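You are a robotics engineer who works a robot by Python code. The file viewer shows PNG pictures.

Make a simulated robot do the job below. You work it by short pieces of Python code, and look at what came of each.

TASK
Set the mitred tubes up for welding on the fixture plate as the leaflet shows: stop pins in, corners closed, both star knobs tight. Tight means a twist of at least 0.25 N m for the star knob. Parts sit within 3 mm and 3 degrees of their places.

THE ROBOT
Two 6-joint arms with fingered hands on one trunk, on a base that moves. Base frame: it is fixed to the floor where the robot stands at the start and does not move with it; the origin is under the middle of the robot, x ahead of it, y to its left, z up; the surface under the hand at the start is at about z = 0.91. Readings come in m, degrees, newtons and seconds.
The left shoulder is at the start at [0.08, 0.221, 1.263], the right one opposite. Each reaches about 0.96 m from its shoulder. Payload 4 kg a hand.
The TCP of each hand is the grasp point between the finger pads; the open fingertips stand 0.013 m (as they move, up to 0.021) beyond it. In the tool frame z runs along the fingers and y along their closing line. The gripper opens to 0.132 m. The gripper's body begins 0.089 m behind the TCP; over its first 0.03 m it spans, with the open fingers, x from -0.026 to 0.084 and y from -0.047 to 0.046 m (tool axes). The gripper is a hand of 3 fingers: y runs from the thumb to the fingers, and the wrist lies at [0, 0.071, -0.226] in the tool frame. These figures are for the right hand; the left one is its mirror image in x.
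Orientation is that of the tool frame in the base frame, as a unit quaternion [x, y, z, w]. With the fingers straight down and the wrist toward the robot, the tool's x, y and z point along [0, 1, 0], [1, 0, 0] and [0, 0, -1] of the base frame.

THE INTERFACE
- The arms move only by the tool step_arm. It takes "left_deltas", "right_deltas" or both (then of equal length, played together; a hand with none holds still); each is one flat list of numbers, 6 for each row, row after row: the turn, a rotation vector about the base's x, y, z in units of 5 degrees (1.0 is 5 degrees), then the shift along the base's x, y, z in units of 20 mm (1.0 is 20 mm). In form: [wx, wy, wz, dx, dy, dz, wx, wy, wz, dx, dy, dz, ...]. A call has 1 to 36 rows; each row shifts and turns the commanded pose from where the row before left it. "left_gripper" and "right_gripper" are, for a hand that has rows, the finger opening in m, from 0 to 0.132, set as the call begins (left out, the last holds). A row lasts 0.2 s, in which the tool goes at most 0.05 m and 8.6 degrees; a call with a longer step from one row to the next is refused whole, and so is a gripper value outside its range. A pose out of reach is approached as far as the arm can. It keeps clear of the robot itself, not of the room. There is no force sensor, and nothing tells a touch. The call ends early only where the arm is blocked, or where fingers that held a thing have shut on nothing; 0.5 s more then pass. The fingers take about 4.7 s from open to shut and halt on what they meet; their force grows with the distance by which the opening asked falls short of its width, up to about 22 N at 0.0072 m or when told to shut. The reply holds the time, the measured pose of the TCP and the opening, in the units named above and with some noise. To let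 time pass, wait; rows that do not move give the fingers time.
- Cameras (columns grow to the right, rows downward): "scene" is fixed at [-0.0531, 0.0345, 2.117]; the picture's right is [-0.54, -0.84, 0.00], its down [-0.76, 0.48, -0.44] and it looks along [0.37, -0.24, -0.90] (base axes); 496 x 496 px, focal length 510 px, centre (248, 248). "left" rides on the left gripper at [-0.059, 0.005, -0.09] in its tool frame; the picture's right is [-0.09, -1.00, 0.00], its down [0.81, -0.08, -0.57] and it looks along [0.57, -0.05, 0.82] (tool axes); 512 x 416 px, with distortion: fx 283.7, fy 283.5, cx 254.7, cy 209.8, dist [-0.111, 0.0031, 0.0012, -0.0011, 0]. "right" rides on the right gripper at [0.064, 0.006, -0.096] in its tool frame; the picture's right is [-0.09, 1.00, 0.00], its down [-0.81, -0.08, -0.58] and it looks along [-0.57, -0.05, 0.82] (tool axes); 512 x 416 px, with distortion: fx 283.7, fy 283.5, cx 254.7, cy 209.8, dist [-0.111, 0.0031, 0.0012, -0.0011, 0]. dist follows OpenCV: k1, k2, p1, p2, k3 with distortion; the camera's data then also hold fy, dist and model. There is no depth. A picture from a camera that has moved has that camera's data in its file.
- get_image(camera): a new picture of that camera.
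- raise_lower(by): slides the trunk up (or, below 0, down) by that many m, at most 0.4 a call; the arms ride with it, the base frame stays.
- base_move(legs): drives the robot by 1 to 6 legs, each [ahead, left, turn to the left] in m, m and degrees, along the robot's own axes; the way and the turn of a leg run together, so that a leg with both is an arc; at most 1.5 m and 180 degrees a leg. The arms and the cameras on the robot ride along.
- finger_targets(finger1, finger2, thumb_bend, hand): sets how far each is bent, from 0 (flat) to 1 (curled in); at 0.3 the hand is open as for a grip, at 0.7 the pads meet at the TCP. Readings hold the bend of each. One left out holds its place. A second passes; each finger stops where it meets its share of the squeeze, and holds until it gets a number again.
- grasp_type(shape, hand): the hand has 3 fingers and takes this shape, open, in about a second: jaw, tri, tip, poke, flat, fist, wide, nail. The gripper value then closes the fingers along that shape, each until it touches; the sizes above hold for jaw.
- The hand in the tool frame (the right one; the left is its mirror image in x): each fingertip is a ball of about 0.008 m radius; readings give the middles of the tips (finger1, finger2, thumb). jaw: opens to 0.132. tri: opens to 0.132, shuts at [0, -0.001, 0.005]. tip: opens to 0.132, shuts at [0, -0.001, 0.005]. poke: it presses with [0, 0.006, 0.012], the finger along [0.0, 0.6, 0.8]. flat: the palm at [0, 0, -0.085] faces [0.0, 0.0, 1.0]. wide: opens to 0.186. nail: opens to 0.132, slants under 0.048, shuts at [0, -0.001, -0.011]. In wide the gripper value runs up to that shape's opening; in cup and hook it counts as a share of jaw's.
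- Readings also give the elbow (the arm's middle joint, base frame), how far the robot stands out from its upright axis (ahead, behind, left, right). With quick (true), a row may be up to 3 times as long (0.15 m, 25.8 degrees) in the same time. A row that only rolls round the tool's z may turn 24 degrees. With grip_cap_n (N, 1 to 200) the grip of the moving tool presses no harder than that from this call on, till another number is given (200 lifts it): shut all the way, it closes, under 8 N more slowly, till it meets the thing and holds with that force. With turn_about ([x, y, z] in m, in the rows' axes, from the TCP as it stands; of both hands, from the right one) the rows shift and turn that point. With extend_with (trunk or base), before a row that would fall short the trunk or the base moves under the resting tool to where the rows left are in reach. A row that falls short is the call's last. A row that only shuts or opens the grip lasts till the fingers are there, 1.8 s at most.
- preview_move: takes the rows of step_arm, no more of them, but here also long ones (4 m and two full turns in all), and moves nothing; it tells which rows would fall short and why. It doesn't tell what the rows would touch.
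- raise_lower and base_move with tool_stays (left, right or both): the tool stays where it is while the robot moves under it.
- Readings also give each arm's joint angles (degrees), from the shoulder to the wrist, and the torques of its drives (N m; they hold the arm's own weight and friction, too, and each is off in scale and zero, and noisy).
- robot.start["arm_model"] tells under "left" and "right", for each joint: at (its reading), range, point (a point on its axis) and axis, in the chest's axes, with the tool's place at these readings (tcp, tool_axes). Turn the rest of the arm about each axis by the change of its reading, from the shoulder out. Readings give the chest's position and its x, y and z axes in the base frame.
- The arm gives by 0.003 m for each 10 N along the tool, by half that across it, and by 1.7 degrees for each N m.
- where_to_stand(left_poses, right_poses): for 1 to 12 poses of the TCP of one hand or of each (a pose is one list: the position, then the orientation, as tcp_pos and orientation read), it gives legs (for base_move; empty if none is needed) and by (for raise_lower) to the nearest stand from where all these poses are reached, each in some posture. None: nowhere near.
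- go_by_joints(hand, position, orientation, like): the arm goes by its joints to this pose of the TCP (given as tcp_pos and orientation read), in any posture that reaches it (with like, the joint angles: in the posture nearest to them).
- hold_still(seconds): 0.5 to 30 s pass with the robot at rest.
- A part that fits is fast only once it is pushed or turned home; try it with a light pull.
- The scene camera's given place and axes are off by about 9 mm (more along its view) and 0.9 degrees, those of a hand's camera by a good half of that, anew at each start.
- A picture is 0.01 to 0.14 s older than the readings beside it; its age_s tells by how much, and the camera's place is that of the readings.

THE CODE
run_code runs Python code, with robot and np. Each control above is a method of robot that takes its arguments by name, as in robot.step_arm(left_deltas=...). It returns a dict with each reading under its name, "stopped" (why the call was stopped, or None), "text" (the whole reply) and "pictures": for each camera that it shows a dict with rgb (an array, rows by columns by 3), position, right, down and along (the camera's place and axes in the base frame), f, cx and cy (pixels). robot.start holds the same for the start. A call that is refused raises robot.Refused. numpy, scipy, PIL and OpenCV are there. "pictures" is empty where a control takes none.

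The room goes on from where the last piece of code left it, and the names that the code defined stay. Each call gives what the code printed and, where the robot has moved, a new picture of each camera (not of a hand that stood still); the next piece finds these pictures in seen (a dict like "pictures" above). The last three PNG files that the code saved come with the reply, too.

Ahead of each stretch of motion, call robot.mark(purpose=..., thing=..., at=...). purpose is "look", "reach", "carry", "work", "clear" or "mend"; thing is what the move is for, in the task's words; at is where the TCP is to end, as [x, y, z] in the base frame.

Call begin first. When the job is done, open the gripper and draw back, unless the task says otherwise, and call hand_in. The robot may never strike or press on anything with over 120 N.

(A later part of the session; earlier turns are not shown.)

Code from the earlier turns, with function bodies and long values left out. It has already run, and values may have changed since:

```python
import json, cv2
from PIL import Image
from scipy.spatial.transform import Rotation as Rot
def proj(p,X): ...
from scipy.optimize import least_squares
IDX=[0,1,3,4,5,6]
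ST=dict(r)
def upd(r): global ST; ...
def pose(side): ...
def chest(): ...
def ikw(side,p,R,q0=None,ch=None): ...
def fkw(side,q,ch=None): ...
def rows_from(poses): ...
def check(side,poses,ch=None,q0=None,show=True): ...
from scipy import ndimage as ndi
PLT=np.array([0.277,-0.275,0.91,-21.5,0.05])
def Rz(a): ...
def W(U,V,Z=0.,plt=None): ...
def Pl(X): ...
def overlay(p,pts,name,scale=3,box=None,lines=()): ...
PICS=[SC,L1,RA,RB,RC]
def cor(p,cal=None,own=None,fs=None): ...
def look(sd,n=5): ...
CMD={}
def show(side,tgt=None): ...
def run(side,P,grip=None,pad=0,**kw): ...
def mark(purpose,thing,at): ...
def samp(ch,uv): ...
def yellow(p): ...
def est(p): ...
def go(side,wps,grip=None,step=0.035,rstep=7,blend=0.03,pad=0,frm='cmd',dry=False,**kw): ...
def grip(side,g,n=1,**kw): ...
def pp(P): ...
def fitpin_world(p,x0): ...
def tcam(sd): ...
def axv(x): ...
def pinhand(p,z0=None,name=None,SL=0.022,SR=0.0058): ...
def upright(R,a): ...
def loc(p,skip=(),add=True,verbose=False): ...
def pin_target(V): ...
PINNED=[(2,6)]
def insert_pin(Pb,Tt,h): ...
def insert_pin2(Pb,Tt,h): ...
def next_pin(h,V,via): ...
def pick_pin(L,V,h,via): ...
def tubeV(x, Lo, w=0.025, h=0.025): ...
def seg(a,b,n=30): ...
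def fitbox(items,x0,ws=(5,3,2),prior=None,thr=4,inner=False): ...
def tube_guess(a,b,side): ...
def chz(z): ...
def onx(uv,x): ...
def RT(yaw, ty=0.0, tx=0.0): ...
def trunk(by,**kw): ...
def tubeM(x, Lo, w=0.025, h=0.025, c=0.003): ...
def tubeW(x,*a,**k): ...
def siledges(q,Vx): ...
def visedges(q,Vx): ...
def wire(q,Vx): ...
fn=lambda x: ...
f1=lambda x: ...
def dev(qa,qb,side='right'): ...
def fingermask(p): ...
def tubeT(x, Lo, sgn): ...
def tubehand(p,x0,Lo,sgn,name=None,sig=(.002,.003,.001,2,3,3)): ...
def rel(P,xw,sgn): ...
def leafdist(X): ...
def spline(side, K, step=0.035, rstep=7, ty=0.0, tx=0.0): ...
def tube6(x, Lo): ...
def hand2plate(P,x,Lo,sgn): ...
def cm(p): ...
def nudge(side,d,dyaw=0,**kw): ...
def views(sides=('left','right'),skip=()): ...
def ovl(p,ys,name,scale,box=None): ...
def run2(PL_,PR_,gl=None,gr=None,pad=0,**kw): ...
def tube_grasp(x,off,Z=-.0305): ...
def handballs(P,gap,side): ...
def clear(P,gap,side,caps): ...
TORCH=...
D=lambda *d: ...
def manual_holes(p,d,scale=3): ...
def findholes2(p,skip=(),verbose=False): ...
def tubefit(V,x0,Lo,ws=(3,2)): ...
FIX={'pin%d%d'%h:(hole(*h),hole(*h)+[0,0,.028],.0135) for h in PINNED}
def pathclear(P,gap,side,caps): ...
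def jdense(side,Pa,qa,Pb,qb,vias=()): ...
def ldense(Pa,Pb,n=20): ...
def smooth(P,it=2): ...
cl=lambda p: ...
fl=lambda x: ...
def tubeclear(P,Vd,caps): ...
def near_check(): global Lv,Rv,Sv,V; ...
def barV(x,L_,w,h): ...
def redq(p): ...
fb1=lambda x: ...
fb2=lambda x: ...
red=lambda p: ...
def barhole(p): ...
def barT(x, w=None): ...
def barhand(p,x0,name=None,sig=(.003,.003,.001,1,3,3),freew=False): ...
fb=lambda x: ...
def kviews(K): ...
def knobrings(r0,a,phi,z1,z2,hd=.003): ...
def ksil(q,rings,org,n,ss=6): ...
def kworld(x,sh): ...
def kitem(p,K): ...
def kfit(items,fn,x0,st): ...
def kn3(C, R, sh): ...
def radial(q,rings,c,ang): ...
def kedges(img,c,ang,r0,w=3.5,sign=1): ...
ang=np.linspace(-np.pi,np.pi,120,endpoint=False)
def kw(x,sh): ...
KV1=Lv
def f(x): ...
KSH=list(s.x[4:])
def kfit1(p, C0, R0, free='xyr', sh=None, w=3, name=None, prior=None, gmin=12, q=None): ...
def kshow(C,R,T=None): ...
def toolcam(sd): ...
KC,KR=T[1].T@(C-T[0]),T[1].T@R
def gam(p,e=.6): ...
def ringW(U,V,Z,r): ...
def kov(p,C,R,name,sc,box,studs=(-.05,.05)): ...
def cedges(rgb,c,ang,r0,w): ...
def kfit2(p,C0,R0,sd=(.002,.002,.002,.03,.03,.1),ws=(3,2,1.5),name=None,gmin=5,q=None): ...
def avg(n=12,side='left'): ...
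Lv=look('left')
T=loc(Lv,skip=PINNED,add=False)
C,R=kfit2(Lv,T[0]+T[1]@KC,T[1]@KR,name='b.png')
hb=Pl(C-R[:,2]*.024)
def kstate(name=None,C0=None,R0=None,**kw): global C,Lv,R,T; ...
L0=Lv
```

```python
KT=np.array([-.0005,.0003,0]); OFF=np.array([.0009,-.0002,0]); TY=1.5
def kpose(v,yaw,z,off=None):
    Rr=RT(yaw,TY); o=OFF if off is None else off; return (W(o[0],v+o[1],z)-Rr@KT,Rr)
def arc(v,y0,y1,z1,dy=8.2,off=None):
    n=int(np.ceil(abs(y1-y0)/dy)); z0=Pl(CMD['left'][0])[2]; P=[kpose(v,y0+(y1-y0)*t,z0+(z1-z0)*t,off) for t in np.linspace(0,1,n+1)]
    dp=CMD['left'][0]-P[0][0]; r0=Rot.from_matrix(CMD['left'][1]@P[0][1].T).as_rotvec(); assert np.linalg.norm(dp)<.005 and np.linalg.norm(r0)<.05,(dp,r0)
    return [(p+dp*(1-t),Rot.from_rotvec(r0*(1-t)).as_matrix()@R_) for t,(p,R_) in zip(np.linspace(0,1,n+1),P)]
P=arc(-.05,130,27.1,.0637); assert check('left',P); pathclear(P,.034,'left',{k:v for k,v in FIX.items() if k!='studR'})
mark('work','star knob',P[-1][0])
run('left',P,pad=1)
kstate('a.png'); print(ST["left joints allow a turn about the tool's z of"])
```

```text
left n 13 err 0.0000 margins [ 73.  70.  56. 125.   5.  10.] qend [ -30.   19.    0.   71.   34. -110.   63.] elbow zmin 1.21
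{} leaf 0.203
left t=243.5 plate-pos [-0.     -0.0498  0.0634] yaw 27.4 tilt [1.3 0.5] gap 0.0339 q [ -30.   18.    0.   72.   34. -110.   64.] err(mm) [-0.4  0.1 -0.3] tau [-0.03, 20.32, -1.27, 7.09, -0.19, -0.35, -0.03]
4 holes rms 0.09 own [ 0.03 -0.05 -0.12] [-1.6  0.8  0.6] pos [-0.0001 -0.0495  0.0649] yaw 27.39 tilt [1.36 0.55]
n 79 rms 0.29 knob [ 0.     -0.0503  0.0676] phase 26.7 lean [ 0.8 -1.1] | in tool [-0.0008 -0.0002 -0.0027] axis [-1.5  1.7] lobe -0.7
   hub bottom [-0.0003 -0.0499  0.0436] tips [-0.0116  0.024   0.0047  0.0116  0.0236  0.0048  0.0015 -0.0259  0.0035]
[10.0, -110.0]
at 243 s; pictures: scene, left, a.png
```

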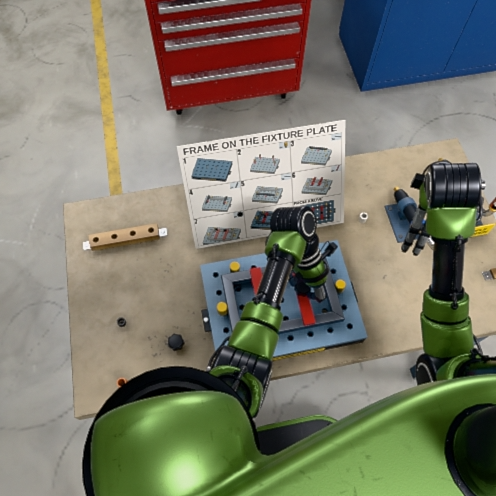

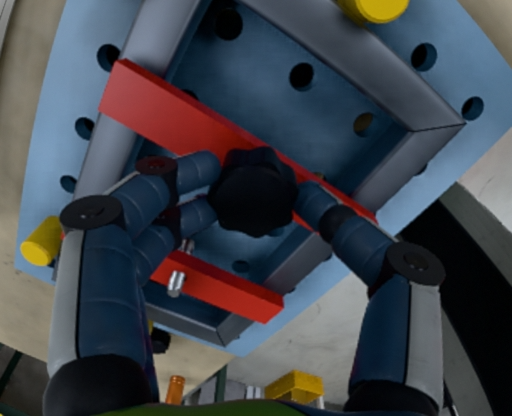

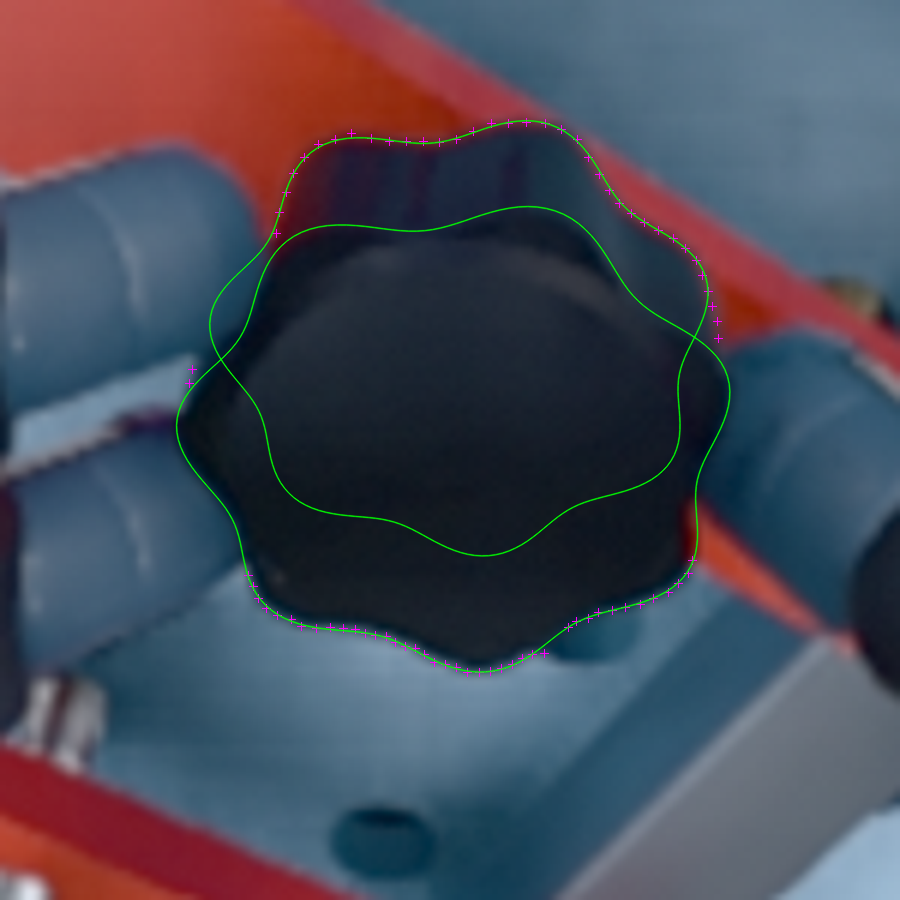

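```python
Rv=look('right',8); loc(Rv,skip=PINNED,add=False); RQ=cor(Rv)
def kz(p,v,z0,ph,q=None,name=None,free=1e-5,mask=None):
    C_,R_=kfit2(p,W(0,v,z0),Rz(PLT[3]+ph),sd=(free,free,.004,1e-5,1e-5,.15),name=name,q=q,ws=(2.5,2,1.5)); kshow(C_,R_); return Pl(C_)[2]
kz(Lv,-.05,.068,26.7); kz(Rv,-.05,.068,26.7,name='a.png'); RH=[Rv]
c0,A0=chest(); print(Pl(c0), A0.T@Rz(PLT[3]))
for dU,dV in [(-.03,0),(-.05,0),(-.07,0),(-.09,0),(-.11,0),(-.09,-.06),(-.11,-.1),(-.13,-.2)]:
    ch=(c0+Rz(PLT[3])@np.array([dU,dV,0]),A0); print(dU,dV)
    for v in(-.05,.05):
        d=np.degrees(np.arctan2(v-.229-dV,.374-dU)); y0=d+154.3
        Pk=[kpose(v,y,.062) for y in np.linspace(y0,y0-308.6,39)]; print('  ',v,round(y0),end=' '); check('left',Pk,ch,[-30,4,0,80,11,-58,150])
```

```text
5 holes rms 0.11 own [ 0.    0.1  -0.12] [ 0.3 -0.6 -0.9] pos [ 0.0206 -0.2744  0.291 ] yaw 150.10 tilt [-0.27  0.03]
n 79 rms 0.37 knob [-0.     -0.05    0.0676] phase 26.4 lean [0. 0.]
n 108 rms 0.55 knob [-0.     -0.05    0.0672] phase 25.7 lean [0. 0.]
[-0.4528  0.0084  0.6725] [[ 1.     -0.0074 -0.002 ]
 [ 0.0074  1.      0.001 ]
 [ 0.002  -0.001   1.    ]]
-0.03 0
   -0.05 120 left n 38 err 0.0000 margins [ 65.  74.  51. 125.  -7.  26.] qend [ -38.    8.    0.   85.  -20.  -60. -146.] elbow zmin 1.22
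   0.05 130 left n 38 err 0.0000 margins [ 75.  67.  53. 125. -12.  26.] qend [ -28.    1.    0.   94.  -20.  -62. -146.] elbow zmin 1.21
-0.05 0
   -0.05 121 left n 38 err 0.0000 margins [ 67.  77.  44. 125.  -4.  26.] qend [ -36.   11.    0.   82.  -21.  -59. -146.] elbow zmin 1.22
   0.05 131 left n 38 err 0.0000 margins [ 77.  69.  56. 125. -10.  26.] qend [ -26.    4.    0.   91.  -20.  -61. -146.] elbow zmin 1.21
-0.07 0
   -0.05 122 left n 38 err 0.0000 margins [ 68.  80.  35. 125.   0.  27.] qend [ -35.   14.    0.   78.  -21.  -59. -145.] elbow zmin 1.23
   0.05 132 left n 38 err 0.0000 margins [ 78.  72.  55. 125.  -8.  26.] qend [ -25.    6.    0.   87.  -20.  -61. -146.] elbow zmin 1.21
-0.09 0
   -0.05 123 left n 38 err 0.0000 margins [ 70.  77.  20. 125.   7.  27.] qend [ -34.   17.    0.   74.  -21.  -57. -145.] elbow zmin 1.23
   0.05 133 left n 38 err 0.0000 margins [ 79.  75.  48. 125.  -6.  26.] qend [ -24.    9.    0.   84.  -21.  -60. -146.] elbow zmin 1.22
-0.11 0
   -0.05 124 left n 38 err 0.0300 margins [ 71.  71.  10. 125.  13.  27.] qend [ -33.   20.    0.   70.  -21.  -56. -145.] elbow zmin 1.24
   0.05 134 left n 38 err 0.0000 margins [ 80.  78.  40. 125.  -2.  27.] qend [ -23.   12.    0.   80.  -21.  -59. -145.] elbow zmin 1.23
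-0.09 -0.06
   -0.05 129 left n 38 err 0.0000 margins [ 75.  78.  41. 125.  -3.  27.] qend [ -28.   12.    0.   80.  -21.  -59. -145.] elbow zmin 1.22
   0.05 140 left n 38 err 0.0000 margins [ 85.  72.  55. 125.  -8.  26.] qend [ -18.    6.    0.   87.  -20.  -61. -146.] elbow zmin 1.22
-0.11 -0.1
   -0.05 134 left n 38 err 0.0000 margins [ 80.  78.  40. 125.  -2.  27.] qend [ -23.   12.    0.   80.  -21.  -59. -145.] elbow zmin 1.23
   0.05 145 left n 38 err 0.0000 margins [ 91.  74.  51. 125.  -7.  26.] qend [ -13.    8.    0.   85.  -21.  -60. -146.] elbow zmin 1.22
-0.13 -0.2
   -0.05 145 left n 38 err 0.0000 margins [ 91.  77.  42. 125.  -3.  27.] qend [ -12.   11.    0.   81.  -21.  -59. -145.] elbow zmin 1.22
   0.05 157 left n 38 err 0.0000 margins [ 97.  76.  45. 125.  -4.  26.] qend [  -1.   11.    0.   82.  -21.  -60. -145.] elbow zmin 1.22
at 243 s; pictures: a.png
```

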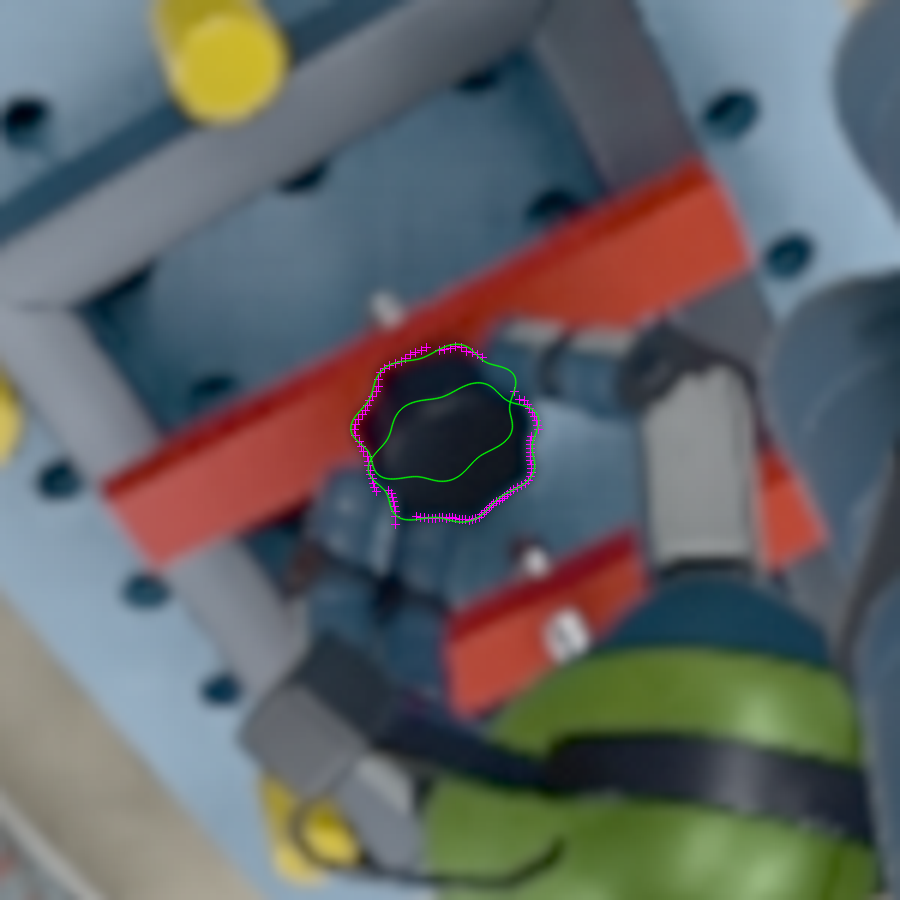

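```python
DY=13
def turn(v,y0,y1,z,pad=0,dy=None):
    global DY
    P=arc(v,y0,y1,z,dy or DY); assert check('left',P,show=False)
    try: return run('left',P,pad=pad)
    except robot.Refused as e:
        print('refused',e); DY=8.2; return run('left',arc(v,y0,y1,z,DY),pad=pad)
def kboth(v,z,ph,name=None):
    global Lv,T,Rv
    Lv=look('left'); T=loc(Lv,skip=PINNED,add=False); a=kz(Lv,v,z,ph,name=name); Rv=look('right',8); RH.append(Rv); b_=kz(Rv,v,z,ph,q=RQ); print('tips',Lv['tips'].ravel()); return a,b_
grip('left',.048)
kboth(-.05,.0675,26.5)
turn(-.05,27.1,129.3,.064)
kboth(-.05,.0675,26.5,'a.png'); kstate()
```

```text
left t=244.6 plate-pos [ 0.001  -0.0503  0.0656] yaw 27.3 tilt [1.4 0.6] gap 0.0480 q [ -30.   18.    0.   72.   34. -110.   64.] err(mm) [ 0.6 -0.4  1.9] tau [-0.66, 18.36, -1.21, 7.51, 0.18, -0.29, 0.01]
[[-0.0118, 0.0312, 0.005], [0.0125, 0.0319, 0.0051], [0.0001, -0.0325, 0.0041]]
5 holes rms 0.09 own [-0.03  0.01 -0.06] [-1.5 -0.7  1.2] pos [ 0.0005 -0.0492  0.0652] yaw 27.20 tilt [1.43 0.59]
n 117 rms 0.34 knob [-0.0001 -0.05    0.0676] phase 26.3 lean [0. 0.]
n 117 rms 0.51 knob [-0.     -0.05    0.0671] phase 26.1 lean [ 0. -0.]
tips [-0.0118  0.0312  0.005   0.0125  0.0319  0.0051  0.0001 -0.0325  0.0041]
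left t=246.9 plate-pos [ 0.0013 -0.0505  0.0662] yaw 129.2 tilt [-0.7  1.3] gap 0.0480 q [-34.   3.   0.  92.  11. -58. 161.] err(mm) [0.6 0.3 2.2] tau [-0.77, 13.66, -1.25, 8.37, -0.17, 0.23, -0.02]
1 holes rms 0.01 own [ 0.02 -0.02 -0.01] [-0.8 -0.6 -0.4] pos [-0.0001 -0.0496  0.0649] yaw 129.30 tilt [-0.73  1.22]
n 87 rms 0.43 knob [ 0.     -0.05    0.0673] phase 26.8 lean [-0.  0.]
n 120 rms 0.48 knob [-0.     -0.05    0.0672] phase 24.8 lean [0. 0.]
tips [-0.0124  0.0319  0.0052  0.0125  0.0319  0.0051  0.0001 -0.0325  0.0041]
1 holes rms 0.01 own [ 0.02 -0.02 -0.01] [-0.8 -0.6 -0.4] pos [-0.0001 -0.0496  0.0649] yaw 129.30 tilt [-0.73  1.22]
n 88 rms 0.40 knob [ 0.0002 -0.0499  0.0675] phase 129.6 lean [0.4 0.7] | in tool [-0.0001 -0.0004 -0.0025] axis [-1.   1.7] lobe 0.3
   hub bottom [ 0.     -0.0502  0.0435] tips [-0.0124  0.0319  0.0052  0.0125  0.0319  0.0051  0.0001 -0.0325  0.0041]
at 247 s; pictures: scene, left, a.png
```

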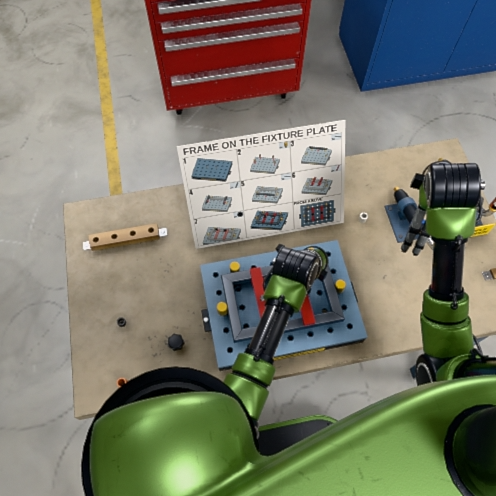

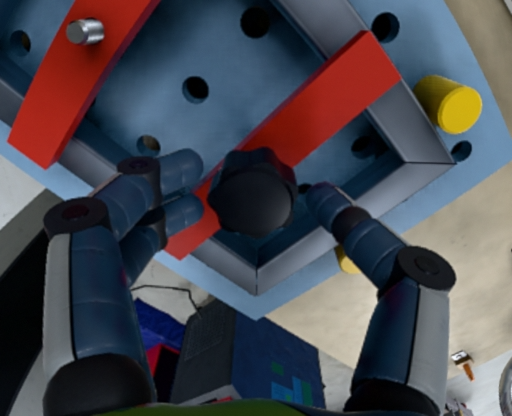

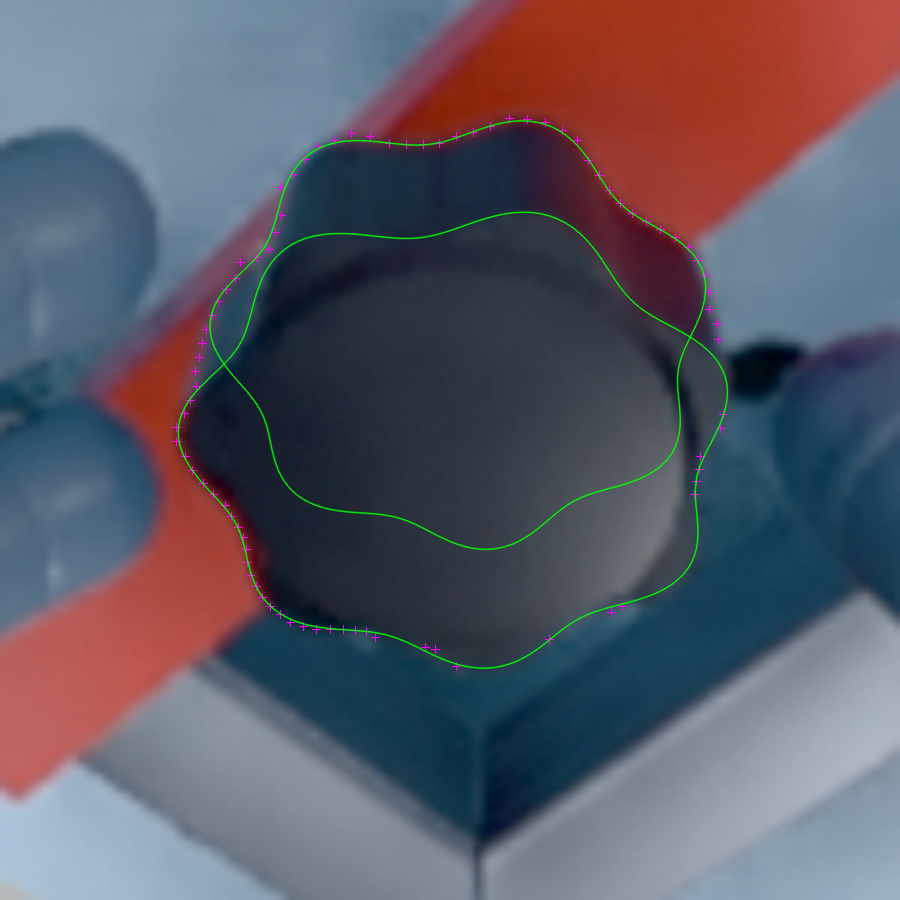

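```python
grip('left',.02)
turn(-.05,129.3,26.4,.0630,pad=1)
kboth(-.05,.0665,26.5,'a.png')
```

```text
left t=248.8 plate-pos [ 0.0015 -0.0506  0.0658] yaw 129.1 tilt [-0.6  1.2] gap 0.0361 q [-34.   3.   0.  92.  11. -58. 161.] err(mm) [0.8 0.1 1.8] tau [0.46, 11.71, -0.64, 8.13, -0.28, -0.1, -0.14]
[[-0.0114, 0.024, 0.0034], [0.0121, 0.0254, 0.0052], [0.0, -0.0266, 0.003]]
left t=250.9 plate-pos [-0.0004 -0.0513  0.0651] yaw 26.7 tilt [1.1 0.3] gap 0.0358 q [ -30.   18.    0.   72.   34. -110.   63.] err(mm) [-0.8 -1.4  2.1] tau [0.87, 18.78, -0.67, 6.44, -0.42, -0.85, 0.4]
5 holes rms 0.06 own [-0.02 -0.07 -0.06] [-1.1 -0.8  0.2] pos [ 0.0003 -0.0497  0.0644] yaw 26.79 tilt [1.12 0.32]
n 77 rms 0.27 knob [-0.     -0.05    0.0672] phase 28.1 lean [0. 0.]
n 105 rms 0.56 knob [-0.     -0.05    0.0673] phase 27.9 lean [ 0. -0.]
tips [-0.0118  0.0231  0.004   0.0113  0.0236  0.0053  0.     -0.0266  0.003 ]
at 251 s; pictures: scene, left, a.png
```

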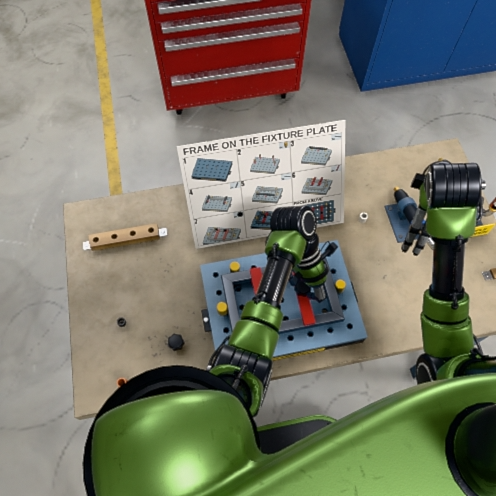

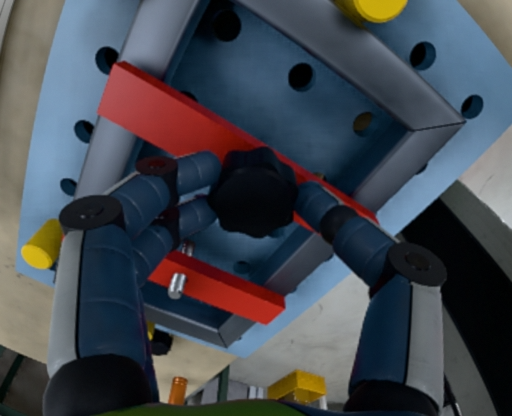

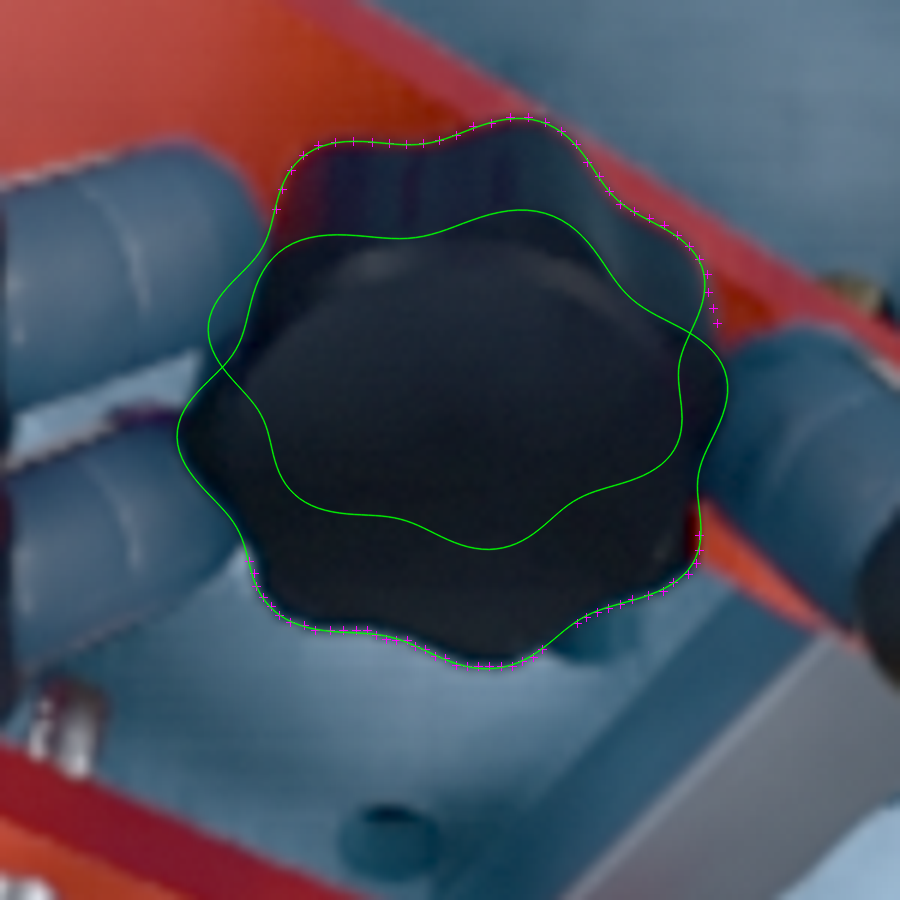

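```python
def jac(q,side='left'):
    p0,Ra=fkw(side,q)[:2]; J=[]
    for i in IDX:
        q2=np.array(q,float); q2[i]+=.01; p1,Rb=fkw(side,q2)[:2]; J.append(np.r_[Ra.T@(p1-p0),Rot.from_matrix(Ra.T@Rb).as_rotvec()]/np.radians(.01))
    return np.array(J)
def wrench(tau,tau0,q=None):
    # force and moment that the hand puts on the knob, tool axes (+Mz = clockwise from above)
    J=jac(ST['left_joint angles'] if q is None else q); d=(np.array(tau)-np.array(tau0))[IDX]; sn=np.array([.9,1.2,.6,.09,.09,.09]); sp=np.array([8,8,8,.12,.08,1.])
    A=np.r_[J/sn[:,None],np.diag(1/sp)]; Cv=np.linalg.inv(A.T@A); w=Cv@A.T@np.r_[d/sn,np.zeros(6)]; print('F',w[:3].round(1),'M',w[3:].round(2),'+-%.2f'%np.sqrt(Cv[5,5])); return w
TAU_R27=[-0.66, 18.36, -1.21, 7.51, 0.18, -0.29, 0.01]
wrench(ST['left_joint torques'],TAU_R27); wrench([-0.03, 20.32, -1.27, 7.09, -0.19, -0.35, -0.03],TAU_R27)
def lk(A,B,mask,cen=None):
    A=ndi.gaussian_filter(np.asarray(A,float),(.8,.8,0)); B=ndi.gaussian_filter(np.asarray(B,float),(.8,.8,0)); M=(A+B)/2; gy,gx=np.gradient(M,axis=(0,1)); yy,xx=np.mgrid[:A.shape[0],:A.shape[1]]
    cols=[gx[mask].ravel(),gy[mask].ravel(),M[mask].ravel(),np.ones(mask.sum()*3)]
    if cen is not None: cols.append((-(yy-cen[1])[...,None]*gx+(xx-cen[0])[...,None]*gy)[mask].ravel())
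    Jm=np.array(cols).T; d=(A-B)[mask].ravel(); return least_squares(lambda x:Jm@x-d,np.zeros(len(cols)),jac=lambda x:Jm,loss='soft_l1',f_scale=2).x
cc=proj(RQ,W(0,-.05,.059)); dz=(proj(RQ,W(0,-.05,.060))-cc); print('px per mm up',dz)
yy,xx=np.mgrid[:416,:512]; rr=np.hypot(xx-cc[0],yy-cc[1]); aa=np.degrees(np.arctan2(yy-cc[1],xx-cc[0]))
bg=(rr>25)&(rr<90)&(aa<-55)
km=(rr>10)&(rr<18)&((aa<-75)|(aa>160)|((aa>10)&(aa<85)))
for i in range(1,len(RH)):
    a=lk(RH[0]['rgb'],RH[i]['rgb'],bg); b_=lk(RH[0]['rgb'],RH[i]['rgb'],km,cc); print(i,a[:2].round(3),b_[:2].round(3),'rot',np.degrees(b_[4]).round(1),'dz mm %.2f'%((b_[:2]-a[:2])@dz/(dz@dz)))
bx=tuple(int(v) for v in np.r_[cc-30,cc+30])
Image.fromarray(np.hstack([overlay(gam(p),[],None,10,bx) for p in (RH[0],RH[-1])])).save('a.png')
```

```text
F [ 3.5  1.2 -0.6] M [ 0.02  0.01 -0.08] +-0.10
F [ 0.6  1.7 -0.3] M [0.01 0.01 0.14] +-0.10
px per mm up [0.2056 0.4073]
1 [-0.081 -0.162] [ 0.077 -0.16 ] rot -0.9 dz mm 0.16
2 [-0.113 -0.201] [ 0.079 -0.172] rot 0.4 dz mm 0.25
3 [0.194 0.122] [-0.174 -0.037] rot -0.2 dz mm -0.67
at 251 s; pictures: a.png
```

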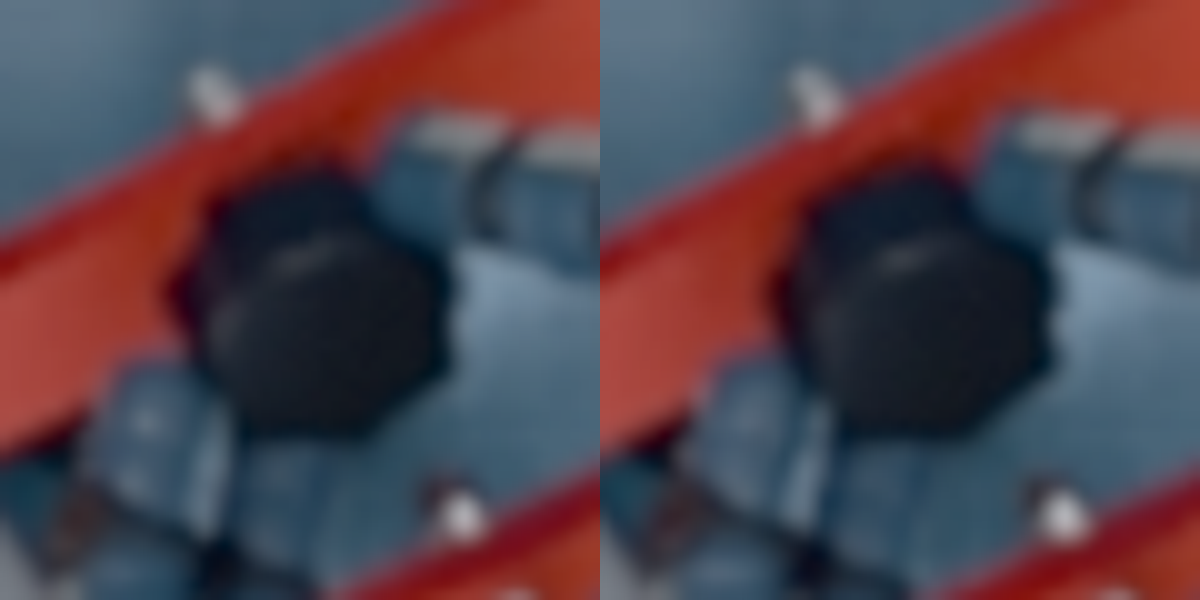

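```python
print({k:v for k,v in ST.items() if not k.startswith(('left','right')) and k not in('text','pictures')})
def floormap(p,z=0.):
    q=cor(p); us=np.linspace(.3,-2.2,500); vs=np.linspace(1.25,-1.25,500); G=np.array([[u,v,0] for u in us for v in vs])@Rz(PLT[3]).T+PLT[:3]; G[:,2]=z
    uv=proj(q,G).reshape(500,500,2).astype(np.float32); d=(G-q['position']); ok=((d@q['along'])/np.linalg.norm(d,axis=1)>.6).reshape(500,500)
    im=cv2.remap(np.uint8(np.clip(gam(p,.7)['rgb'],0,255)),uv[...,0],uv[...,1],cv2.INTER_LINEAR)*ok[...,None].astype(np.uint8)
    bc=Pl(np.array([-.1535,-.0943,0])); ctr=(int((1.25-bc[1])*200),int((.3-bc[0])*200))
    for r_ in(.4,.6): cv2.circle(im,ctr,int(r_*200),(255,255,0),1)
    return im
print([(i,p['cam'],pp(p['tcp'])) for i,p in enumerate(PICS) if 'tcp' in p][-30:])
Image.fromarray(np.hstack([floormap(L0),floormap(KV1),floormap(Rv)])).save('a.png')
```

```text
{'stopped': None, 't': 250.9, 'trunk travel left (down, up)': [-0.835, 0.005], 'robot x, y, heading': [-0.1535, -0.0942, -21.9], 'stands out': [0.58, 0.29, 0.316, 0.362], 'chest position': [-0.1532, -0.097, 1.5824], 'chest axes': [[0.9279, -0.3728, -0.0024], [0.3728, 0.9279, 0.0013], [0.0017, -0.0021, 1.0]]}
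[(6, 'left', 'pos [0.2731 0.297  0.0502] yaw 211.92 tilt [ 0.11 -0.04]'), (7, 'left', 'pos [ 0.0017 -0.1454  0.0499] yaw 211.54 tilt [-3.04 -1.52]'), (8, 'left', 'pos [ 0.0041 -0.1481  0.0377] yaw 211.54 tilt [-3.04 -1.52]'), (9, 'left', 'pos [ 0.0035 -0.1485  0.0142] yaw 211.70 tilt [-3.04 -1.52]'), (10, 'left', 'pos [ 0.105  -0.0965  0.0456] yaw 211.80 tilt [-3.66 -1.56]'), (11, 'left', 'pos [ 0.1044 -0.0975  0.0162] yaw 211.81 tilt [-3.87 -1.49]'), (12, 'left', 'pos [0.1075 0.0999 0.0473] yaw 211.89 tilt [-3.44 -0.55]'), (13, 'left', 'pos [0.099  0.1027 0.0379] yaw 211.89 tilt [-3.4  -0.44]'), (14, 'left', 'pos [0.1031 0.1013 0.0374] yaw 211.89 tilt [-3.48 -0.3 ]'), (15, 'left', 'pos [0.1022 0.1003 0.0164] yaw 212.06 tilt [-3.51 -0.41]'), (16, 'left', 'pos [0.0039 0.1512 0.0484] yaw 211.85 tilt [-2.17 -1.45]'), (17, 'left', 'pos [0.0052 0.1508 0.0167] yaw 211.85 tilt [-2.17 -1.45]'), (18, 'left', 'pos [0.0055 0.1514 0.1251] yaw 211.85 tilt [-2.03 -1.38]'), (19, 'right', 'pos [ 0.1683 -0.3097  0.2191] yaw 205.03 tilt [0.04 0.11]'), (20, 'right', 'pos [ 0.1681 -0.3105  0.1479] yaw 205.03 tilt [-0.06  0.15]'), (21, 'right', 'pos [ 0.1677 -0.3115  0.2417] yaw 205.03 tilt [-0.17  0.19]'), (22, 'left', 'pos [ 0.068  -0.0009  0.0272] yaw 180.19 tilt [-3.84  0.26]'), (23, 'left', 'pos [0.0314 0.3999 0.3101] yaw 234.90 tilt [-0.13 -0.1 ]'), (24, 'left', 'pos [0.0302 0.4005 0.1625] yaw 234.90 tilt [-0.13 -0.1 ]'), (25, 'right', 'pos [-0.065   0.1143  0.0283] yaw 269.44 tilt [ 4.56 -2.65]'), (26, 'right', 'pos [-0.047   0.1253  0.0201] yaw 269.64 tilt [ 5.49 -2.58]'), (27, 'right', 'pos [-0.0441  0.1244  0.0167] yaw 269.75 tilt [ 5.83 -2.51]'), (28, 'right', 'pos [-0.0519 -0.1171  0.0311] yaw 90.18 tilt [2.83 2.29]'), (29, 'right', 'pos [-0.0287 -0.1261  0.0196] yaw 90.18 tilt [2.83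 2.29]'), (30, 'right', 'pos [-0.0261 -0.1252  0.0176] yaw 90.29 tilt [2.85 2.18]'), (31, 'right', 'pos [-0.0899 -0.003   0.026 ] yaw 180.11 tilt [0. 0.]'), (32, 'left', 'pos [ 0.0018 -0.0518  0.072 ] yaw 90.60 tilt [0.31 2.63]'), (33, 'left', 'pos [-0.0007 -0.0524  0.0559] yaw 90.13 tilt [0.32 2.63]'), (34, 'left', 'pos [ 0.0007 -0.0521  0.0393] yaw 90.13 tilt [0.32 2.63]'), (35, 'left', 'pos [-0.0005  0.051   0.0709] yaw 90.26 tilt [0.13 1.77]')]
at 251 s; pictures: a.png
```

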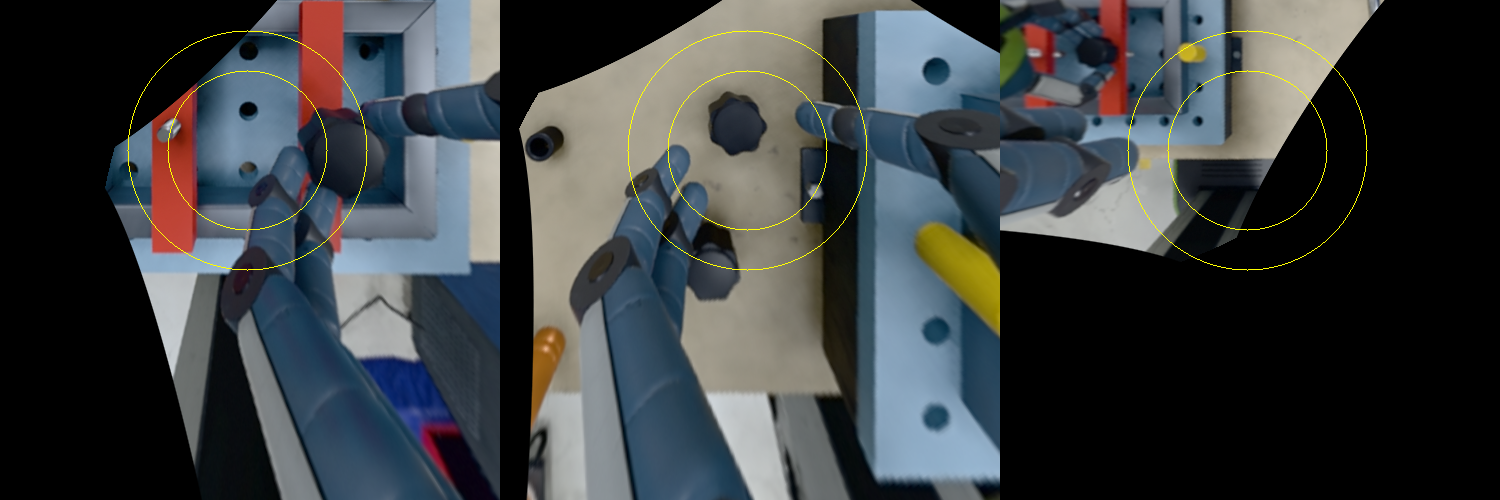

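```python
ims=[floormap(PICS[i]) for i in (0,1,2,21,23,35) if 'rgb' in PICS[i]]
Image.fromarray(np.vstack([np.hstack(ims[:3]),np.hstack(ims[3:6])])).save('a.png')
ch=(c0+Rz(PLT[3])@np.array([-.085,0,0]),A0)
Pk=[kpose(-.05,y,.062) for y in np.linspace(130,130-308.6,25)]; check('left',Pk,ch,[-30,4,0,80,11,-58,150]); pathclear(Pk,.048,'left',{**{k:v for k,v in FIX.items() if k!='studR'},**TORCH})
qq=[-30,4,0,80,11,-58,150]
for p,R_ in Pk: qq,e=ikw('left',p,R_,qq,ch); print(qq.round(0))
pr=pose('right'); pr=(pr[0]+Rz(PLT[3])@np.array([-.085,0,0]),pr[1]); Cb,rb=handballs(pr,.132,'right')
print('to right hand',min((np.linalg.norm(handballs(p,.048,'left')[0][:,None]-Cb,axis=2)-handballs(p,.048,'left')[1][:,None]-rb).min() for p in Pk))
```

```text
left n 24 err 0.0000 margins [ 69.  80.  25. 125.   5.  18.] qend [ -35.   17.    0.   74.  -25.  -61. -137.] elbow zmin 1.23
{} leaf 0.195
[-28.  15.   0.  76.  16. -56. 154.]
[-27.  16.   0.  74.  25. -60. 138.]
[-26.  18.   0.  72.  31. -66. 123.]
[-25.  20.   0.  69.  36. -73. 111.]
[-24.  23.   0.  65.  38. -80.  99.]
[-24.  25.   0.  60.  39. -87.  88.]
[-24.  28.   0.  56.  38. -93.  76.]
[-25.  32.   0.  51.  35. -99.  65.]
[ -25.   35.    0.   45.   31. -104.   54.]
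[ -26.   38.    0.   40.   25. -107.   42.]
[ -27.   41.    0.   35.   19. -109.   30.]
[ -29.   43.    0.   30.   12. -110.   18.]
[ -30.   44.    0.   28.    4. -110.    6.]
[ -31.   44.    0.   27.   -3. -110.   -5.]
[ -33.   43.    0.   30.  -11. -110.  -17.]
[ -34.   41.    0.   34.  -18. -109.  -29.]
[ -35.   38.    0.   39.  -25. -107.  -41.]
[ -36.   35.    0.   45.  -30. -104.  -53.]
[-37.  32.   0.  50. -34. -99. -64.]
[-37.  29.   0.  55. -37. -94. -76.]
[-38.  26.   0.  60. -38. -87. -87.]
[-38.  23.   0.  64. -38. -80. -98.]
[ -37.   21.    0.   68.  -36.  -73. -110.]
[ -36.   18.    0.   71.  -32.  -67. -122.]
[ -35.   17.    0.   74.  -25.  -61. -137.]
to right hand 0.08315293729340555
at 251 s; pictures: a.png
```

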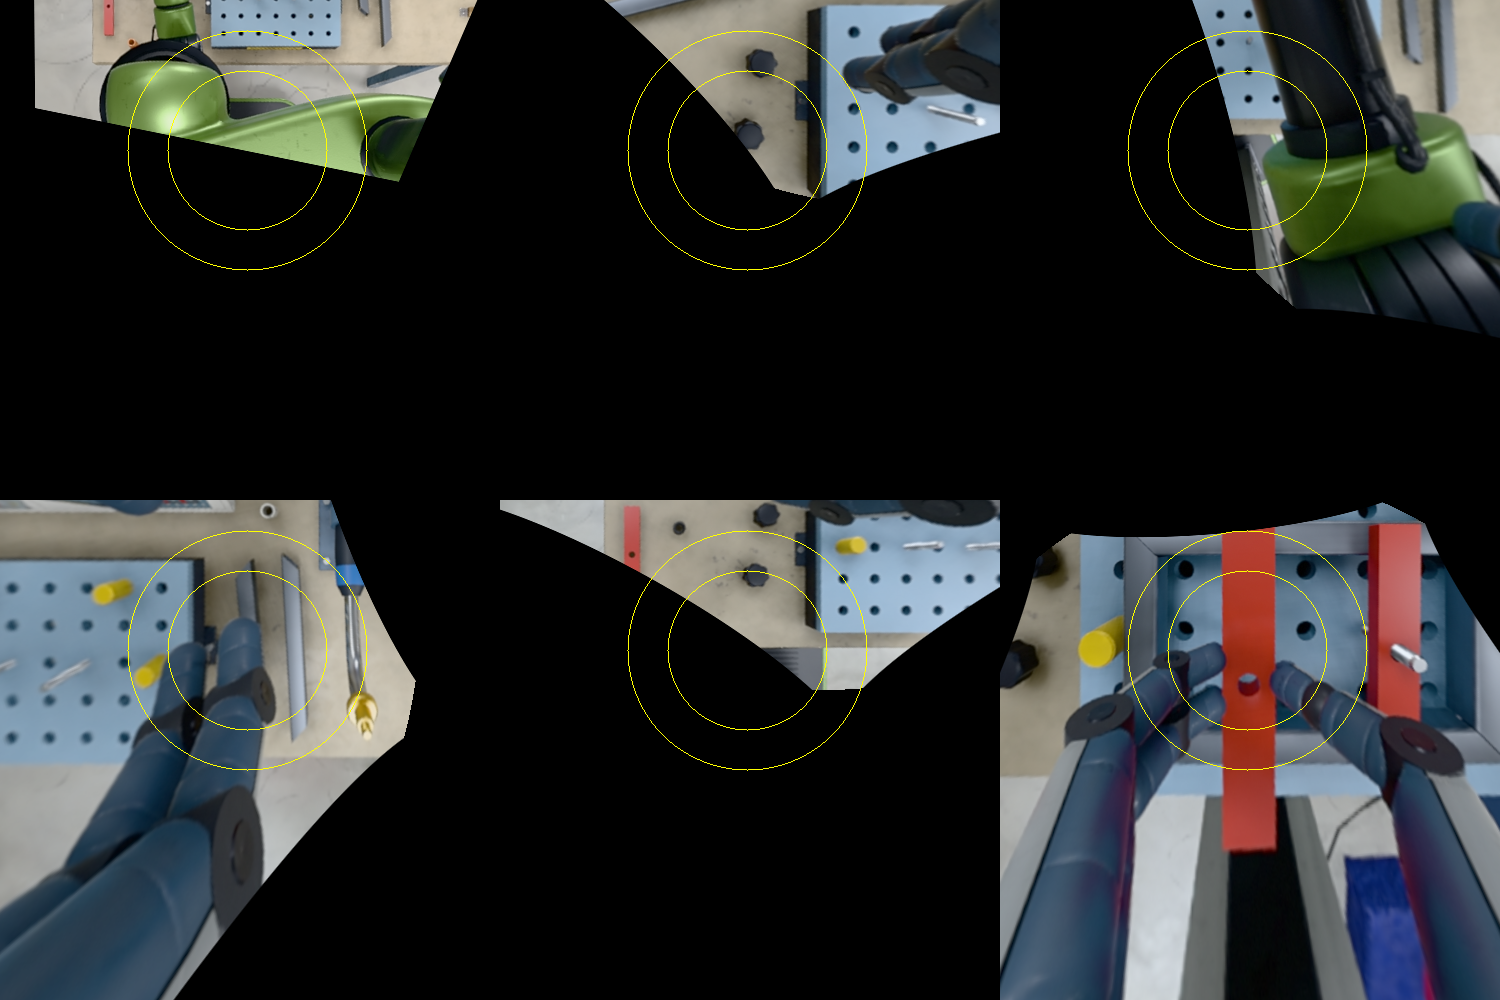

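```python
mark('work','star knob',W(0,-.05,.064))
grip('left',.066)
p_before=pose('left')
r=upd(robot.base_move(legs=[[-.085,0,0]],tool_stays='left')); print(r['stopped'],ST['robot x, y, heading'],ST['chest position'])
show('left',CMD['left'][0]); print(pp(p_before)); print(ST["left joints allow a turn about the tool's z of"])
CMD['right']=pose('right')
Rv=look('right',8); loc(Rv,skip=PINNED,add=False); RQ=cor(Rv); RH=[Rv]
kboth(-.05,.067,28,'a.png')
```

```text
left t=252.8 plate-pos [-0.0008 -0.0493  0.0644] yaw 26.6 tilt [1.  0.5] gap 0.0663 q [ -30.   18.    0.   72.   34. -110.   63.] err(mm) [-1.2  0.6  1.4] tau [-0.54, 18.83, -0.74, 6.95, 0.11, -0.33, -0.05]
[[-0.0119, 0.0409, 0.0063], [0.0124, 0.0403, 0.0054], [0.0001, -0.0437, 0.005]]
None [-0.236, -0.0622, -21.9] [-0.2326, -0.0641, 1.5817]
left t=255.4 plate-pos [-0.001  -0.0498  0.0632] yaw 26.5 tilt [1.3 0.5] gap 0.0663 q [ -26.   34.    0.   48.   31. -105.   54.] err(mm) [-1.4  0.1  0.2] tau [-1.21, 23.65, -1.44, 7.34, 0.21, -0.43, 0.03]
pos [-0.0008 -0.0493  0.0644] yaw 26.57 tilt [1.04 0.46]
[10.0, -110.0]
8 holes rms 0.08 own [ 0.1  -0.02 -0.01] [ 0.7 -0.3  0.6] pos [-0.0647 -0.2731  0.2916] yaw 150.02 tilt [-0.29 -0.14]
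4 holes rms 0.08 own [-0.02 -0.01 -0.06] [-0.8  0.1  1.2] pos [-0.0004 -0.0485  0.0639] yaw 26.61 tilt [1.38 0.53]
n 114 rms 0.34 knob [-0.0002 -0.0501  0.0673] phase 28.0 lean [0. 0.]
n 118 rms 0.39 knob [-0.     -0.05    0.0672] phase 29.2 lean [ 0. -0.]
tips [-0.0119  0.0409  0.0063  0.0124  0.0403  0.0054  0.0001 -0.0437  0.005 ]
at 255 s; pictures: scene, right, left, a.png
```

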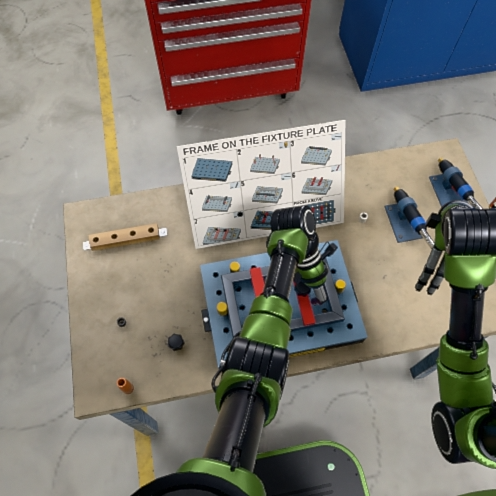

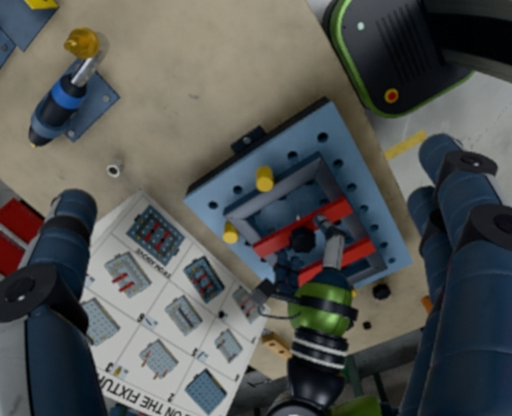

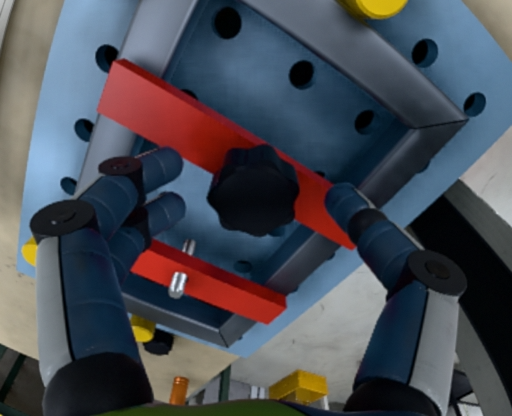

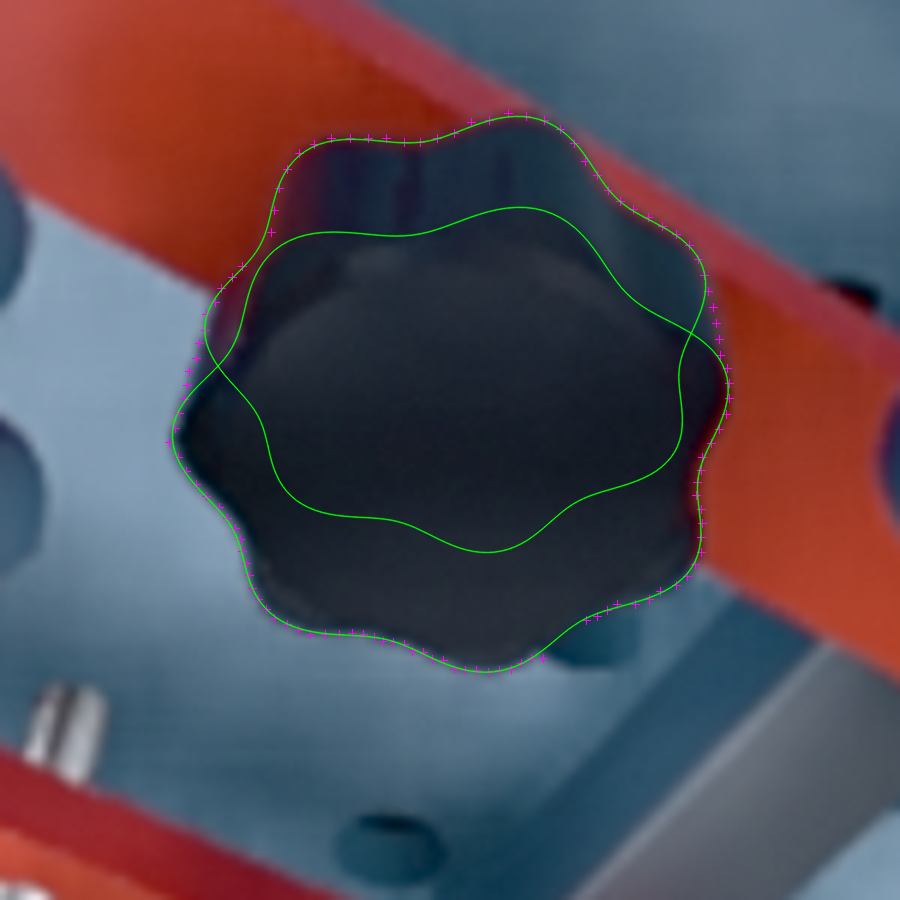

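```python
P=arc(-.05,26.4,-178,.063,13); check('left',P)
r=robot.preview_move(left_deltas=rows_from(P)); print(r['text'][:1500])
```

```text
left n 16 err 0.0000 margins [ 69.  80.  26. 126.   4.  36.] qend [ -35.   17.    0.   74.  -26.  -61. -136.] elbow zmin 1.23
every row is in reach
left fingertips at the last pose, as now bent (base frame): [[0.21, -0.291, 0.97], [0.203, -0.314, 0.971], [0.286, -0.33, 0.969]]
at 255 s; pictures: scene
```

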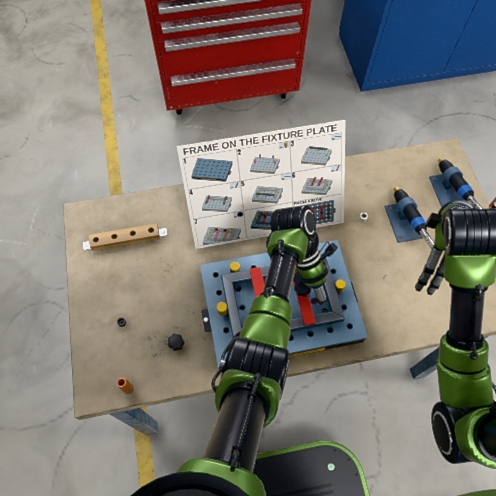

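```python
OFF=np.array([.0009,-.001,0])
run('left',[CMD['left'],kpose(-.05,28,.063)],grip=.02,pad=6); print(ST['left_fingertips'])
turn(-.05,28,-177.7,.0620,pad=1,dy=10.5)
kboth(-.05,.0662,-177,'a.png'); print(ST["left joints allow a turn about the tool's z of"])
```

```text
left t=257.5 plate-pos [-0.0017 -0.0495  0.0637] yaw 28.1 tilt [1.3 0.5] gap 0.0349 q [ -26.   33.    0.   49.   31. -104.   56.] err(mm) [-2.1  1.2  0.7] tau [-1.19, 26.8, -1.25, 8.26, 0.55, -0.72, 0.12]
[[-0.012, 0.0246, 0.0055], [0.0127, 0.0236, 0.0044], [0.0001, -0.0249, 0.0035]]
left t=262.0 plate-pos [ 0.0002 -0.051   0.0635] yaw 182.3 tilt [-1.3  0.6] gap 0.0338 q [ -36.   16.    0.   75.  -27.  -62. -135.] err(mm) [-1.   0.5  1.5] tau [-0.11, 20.48, -0.55, 9.61, -0.39, -0.26, -0.32]
2 holes rms 0.03 own [-0.   -0.    0.03] [ 0.4 -0.2  0.3] pos [-0.0009 -0.051   0.0633] yaw 182.34 tilt [-1.26  0.69]
n 49 rms 0.42 knob [-0.     -0.05    0.0665] phase -176.5 lean [0. 0.]
n 88 rms 0.49 knob [ 0.     -0.05    0.0665] phase -174.9 lean [-0.  0.]
tips [-0.0121  0.0231  0.0052  0.0123  0.0224  0.0051  0.0004 -0.026   0.0035]
[20.0, -140.0]
at 262 s; pictures: scene, left, a.png
```

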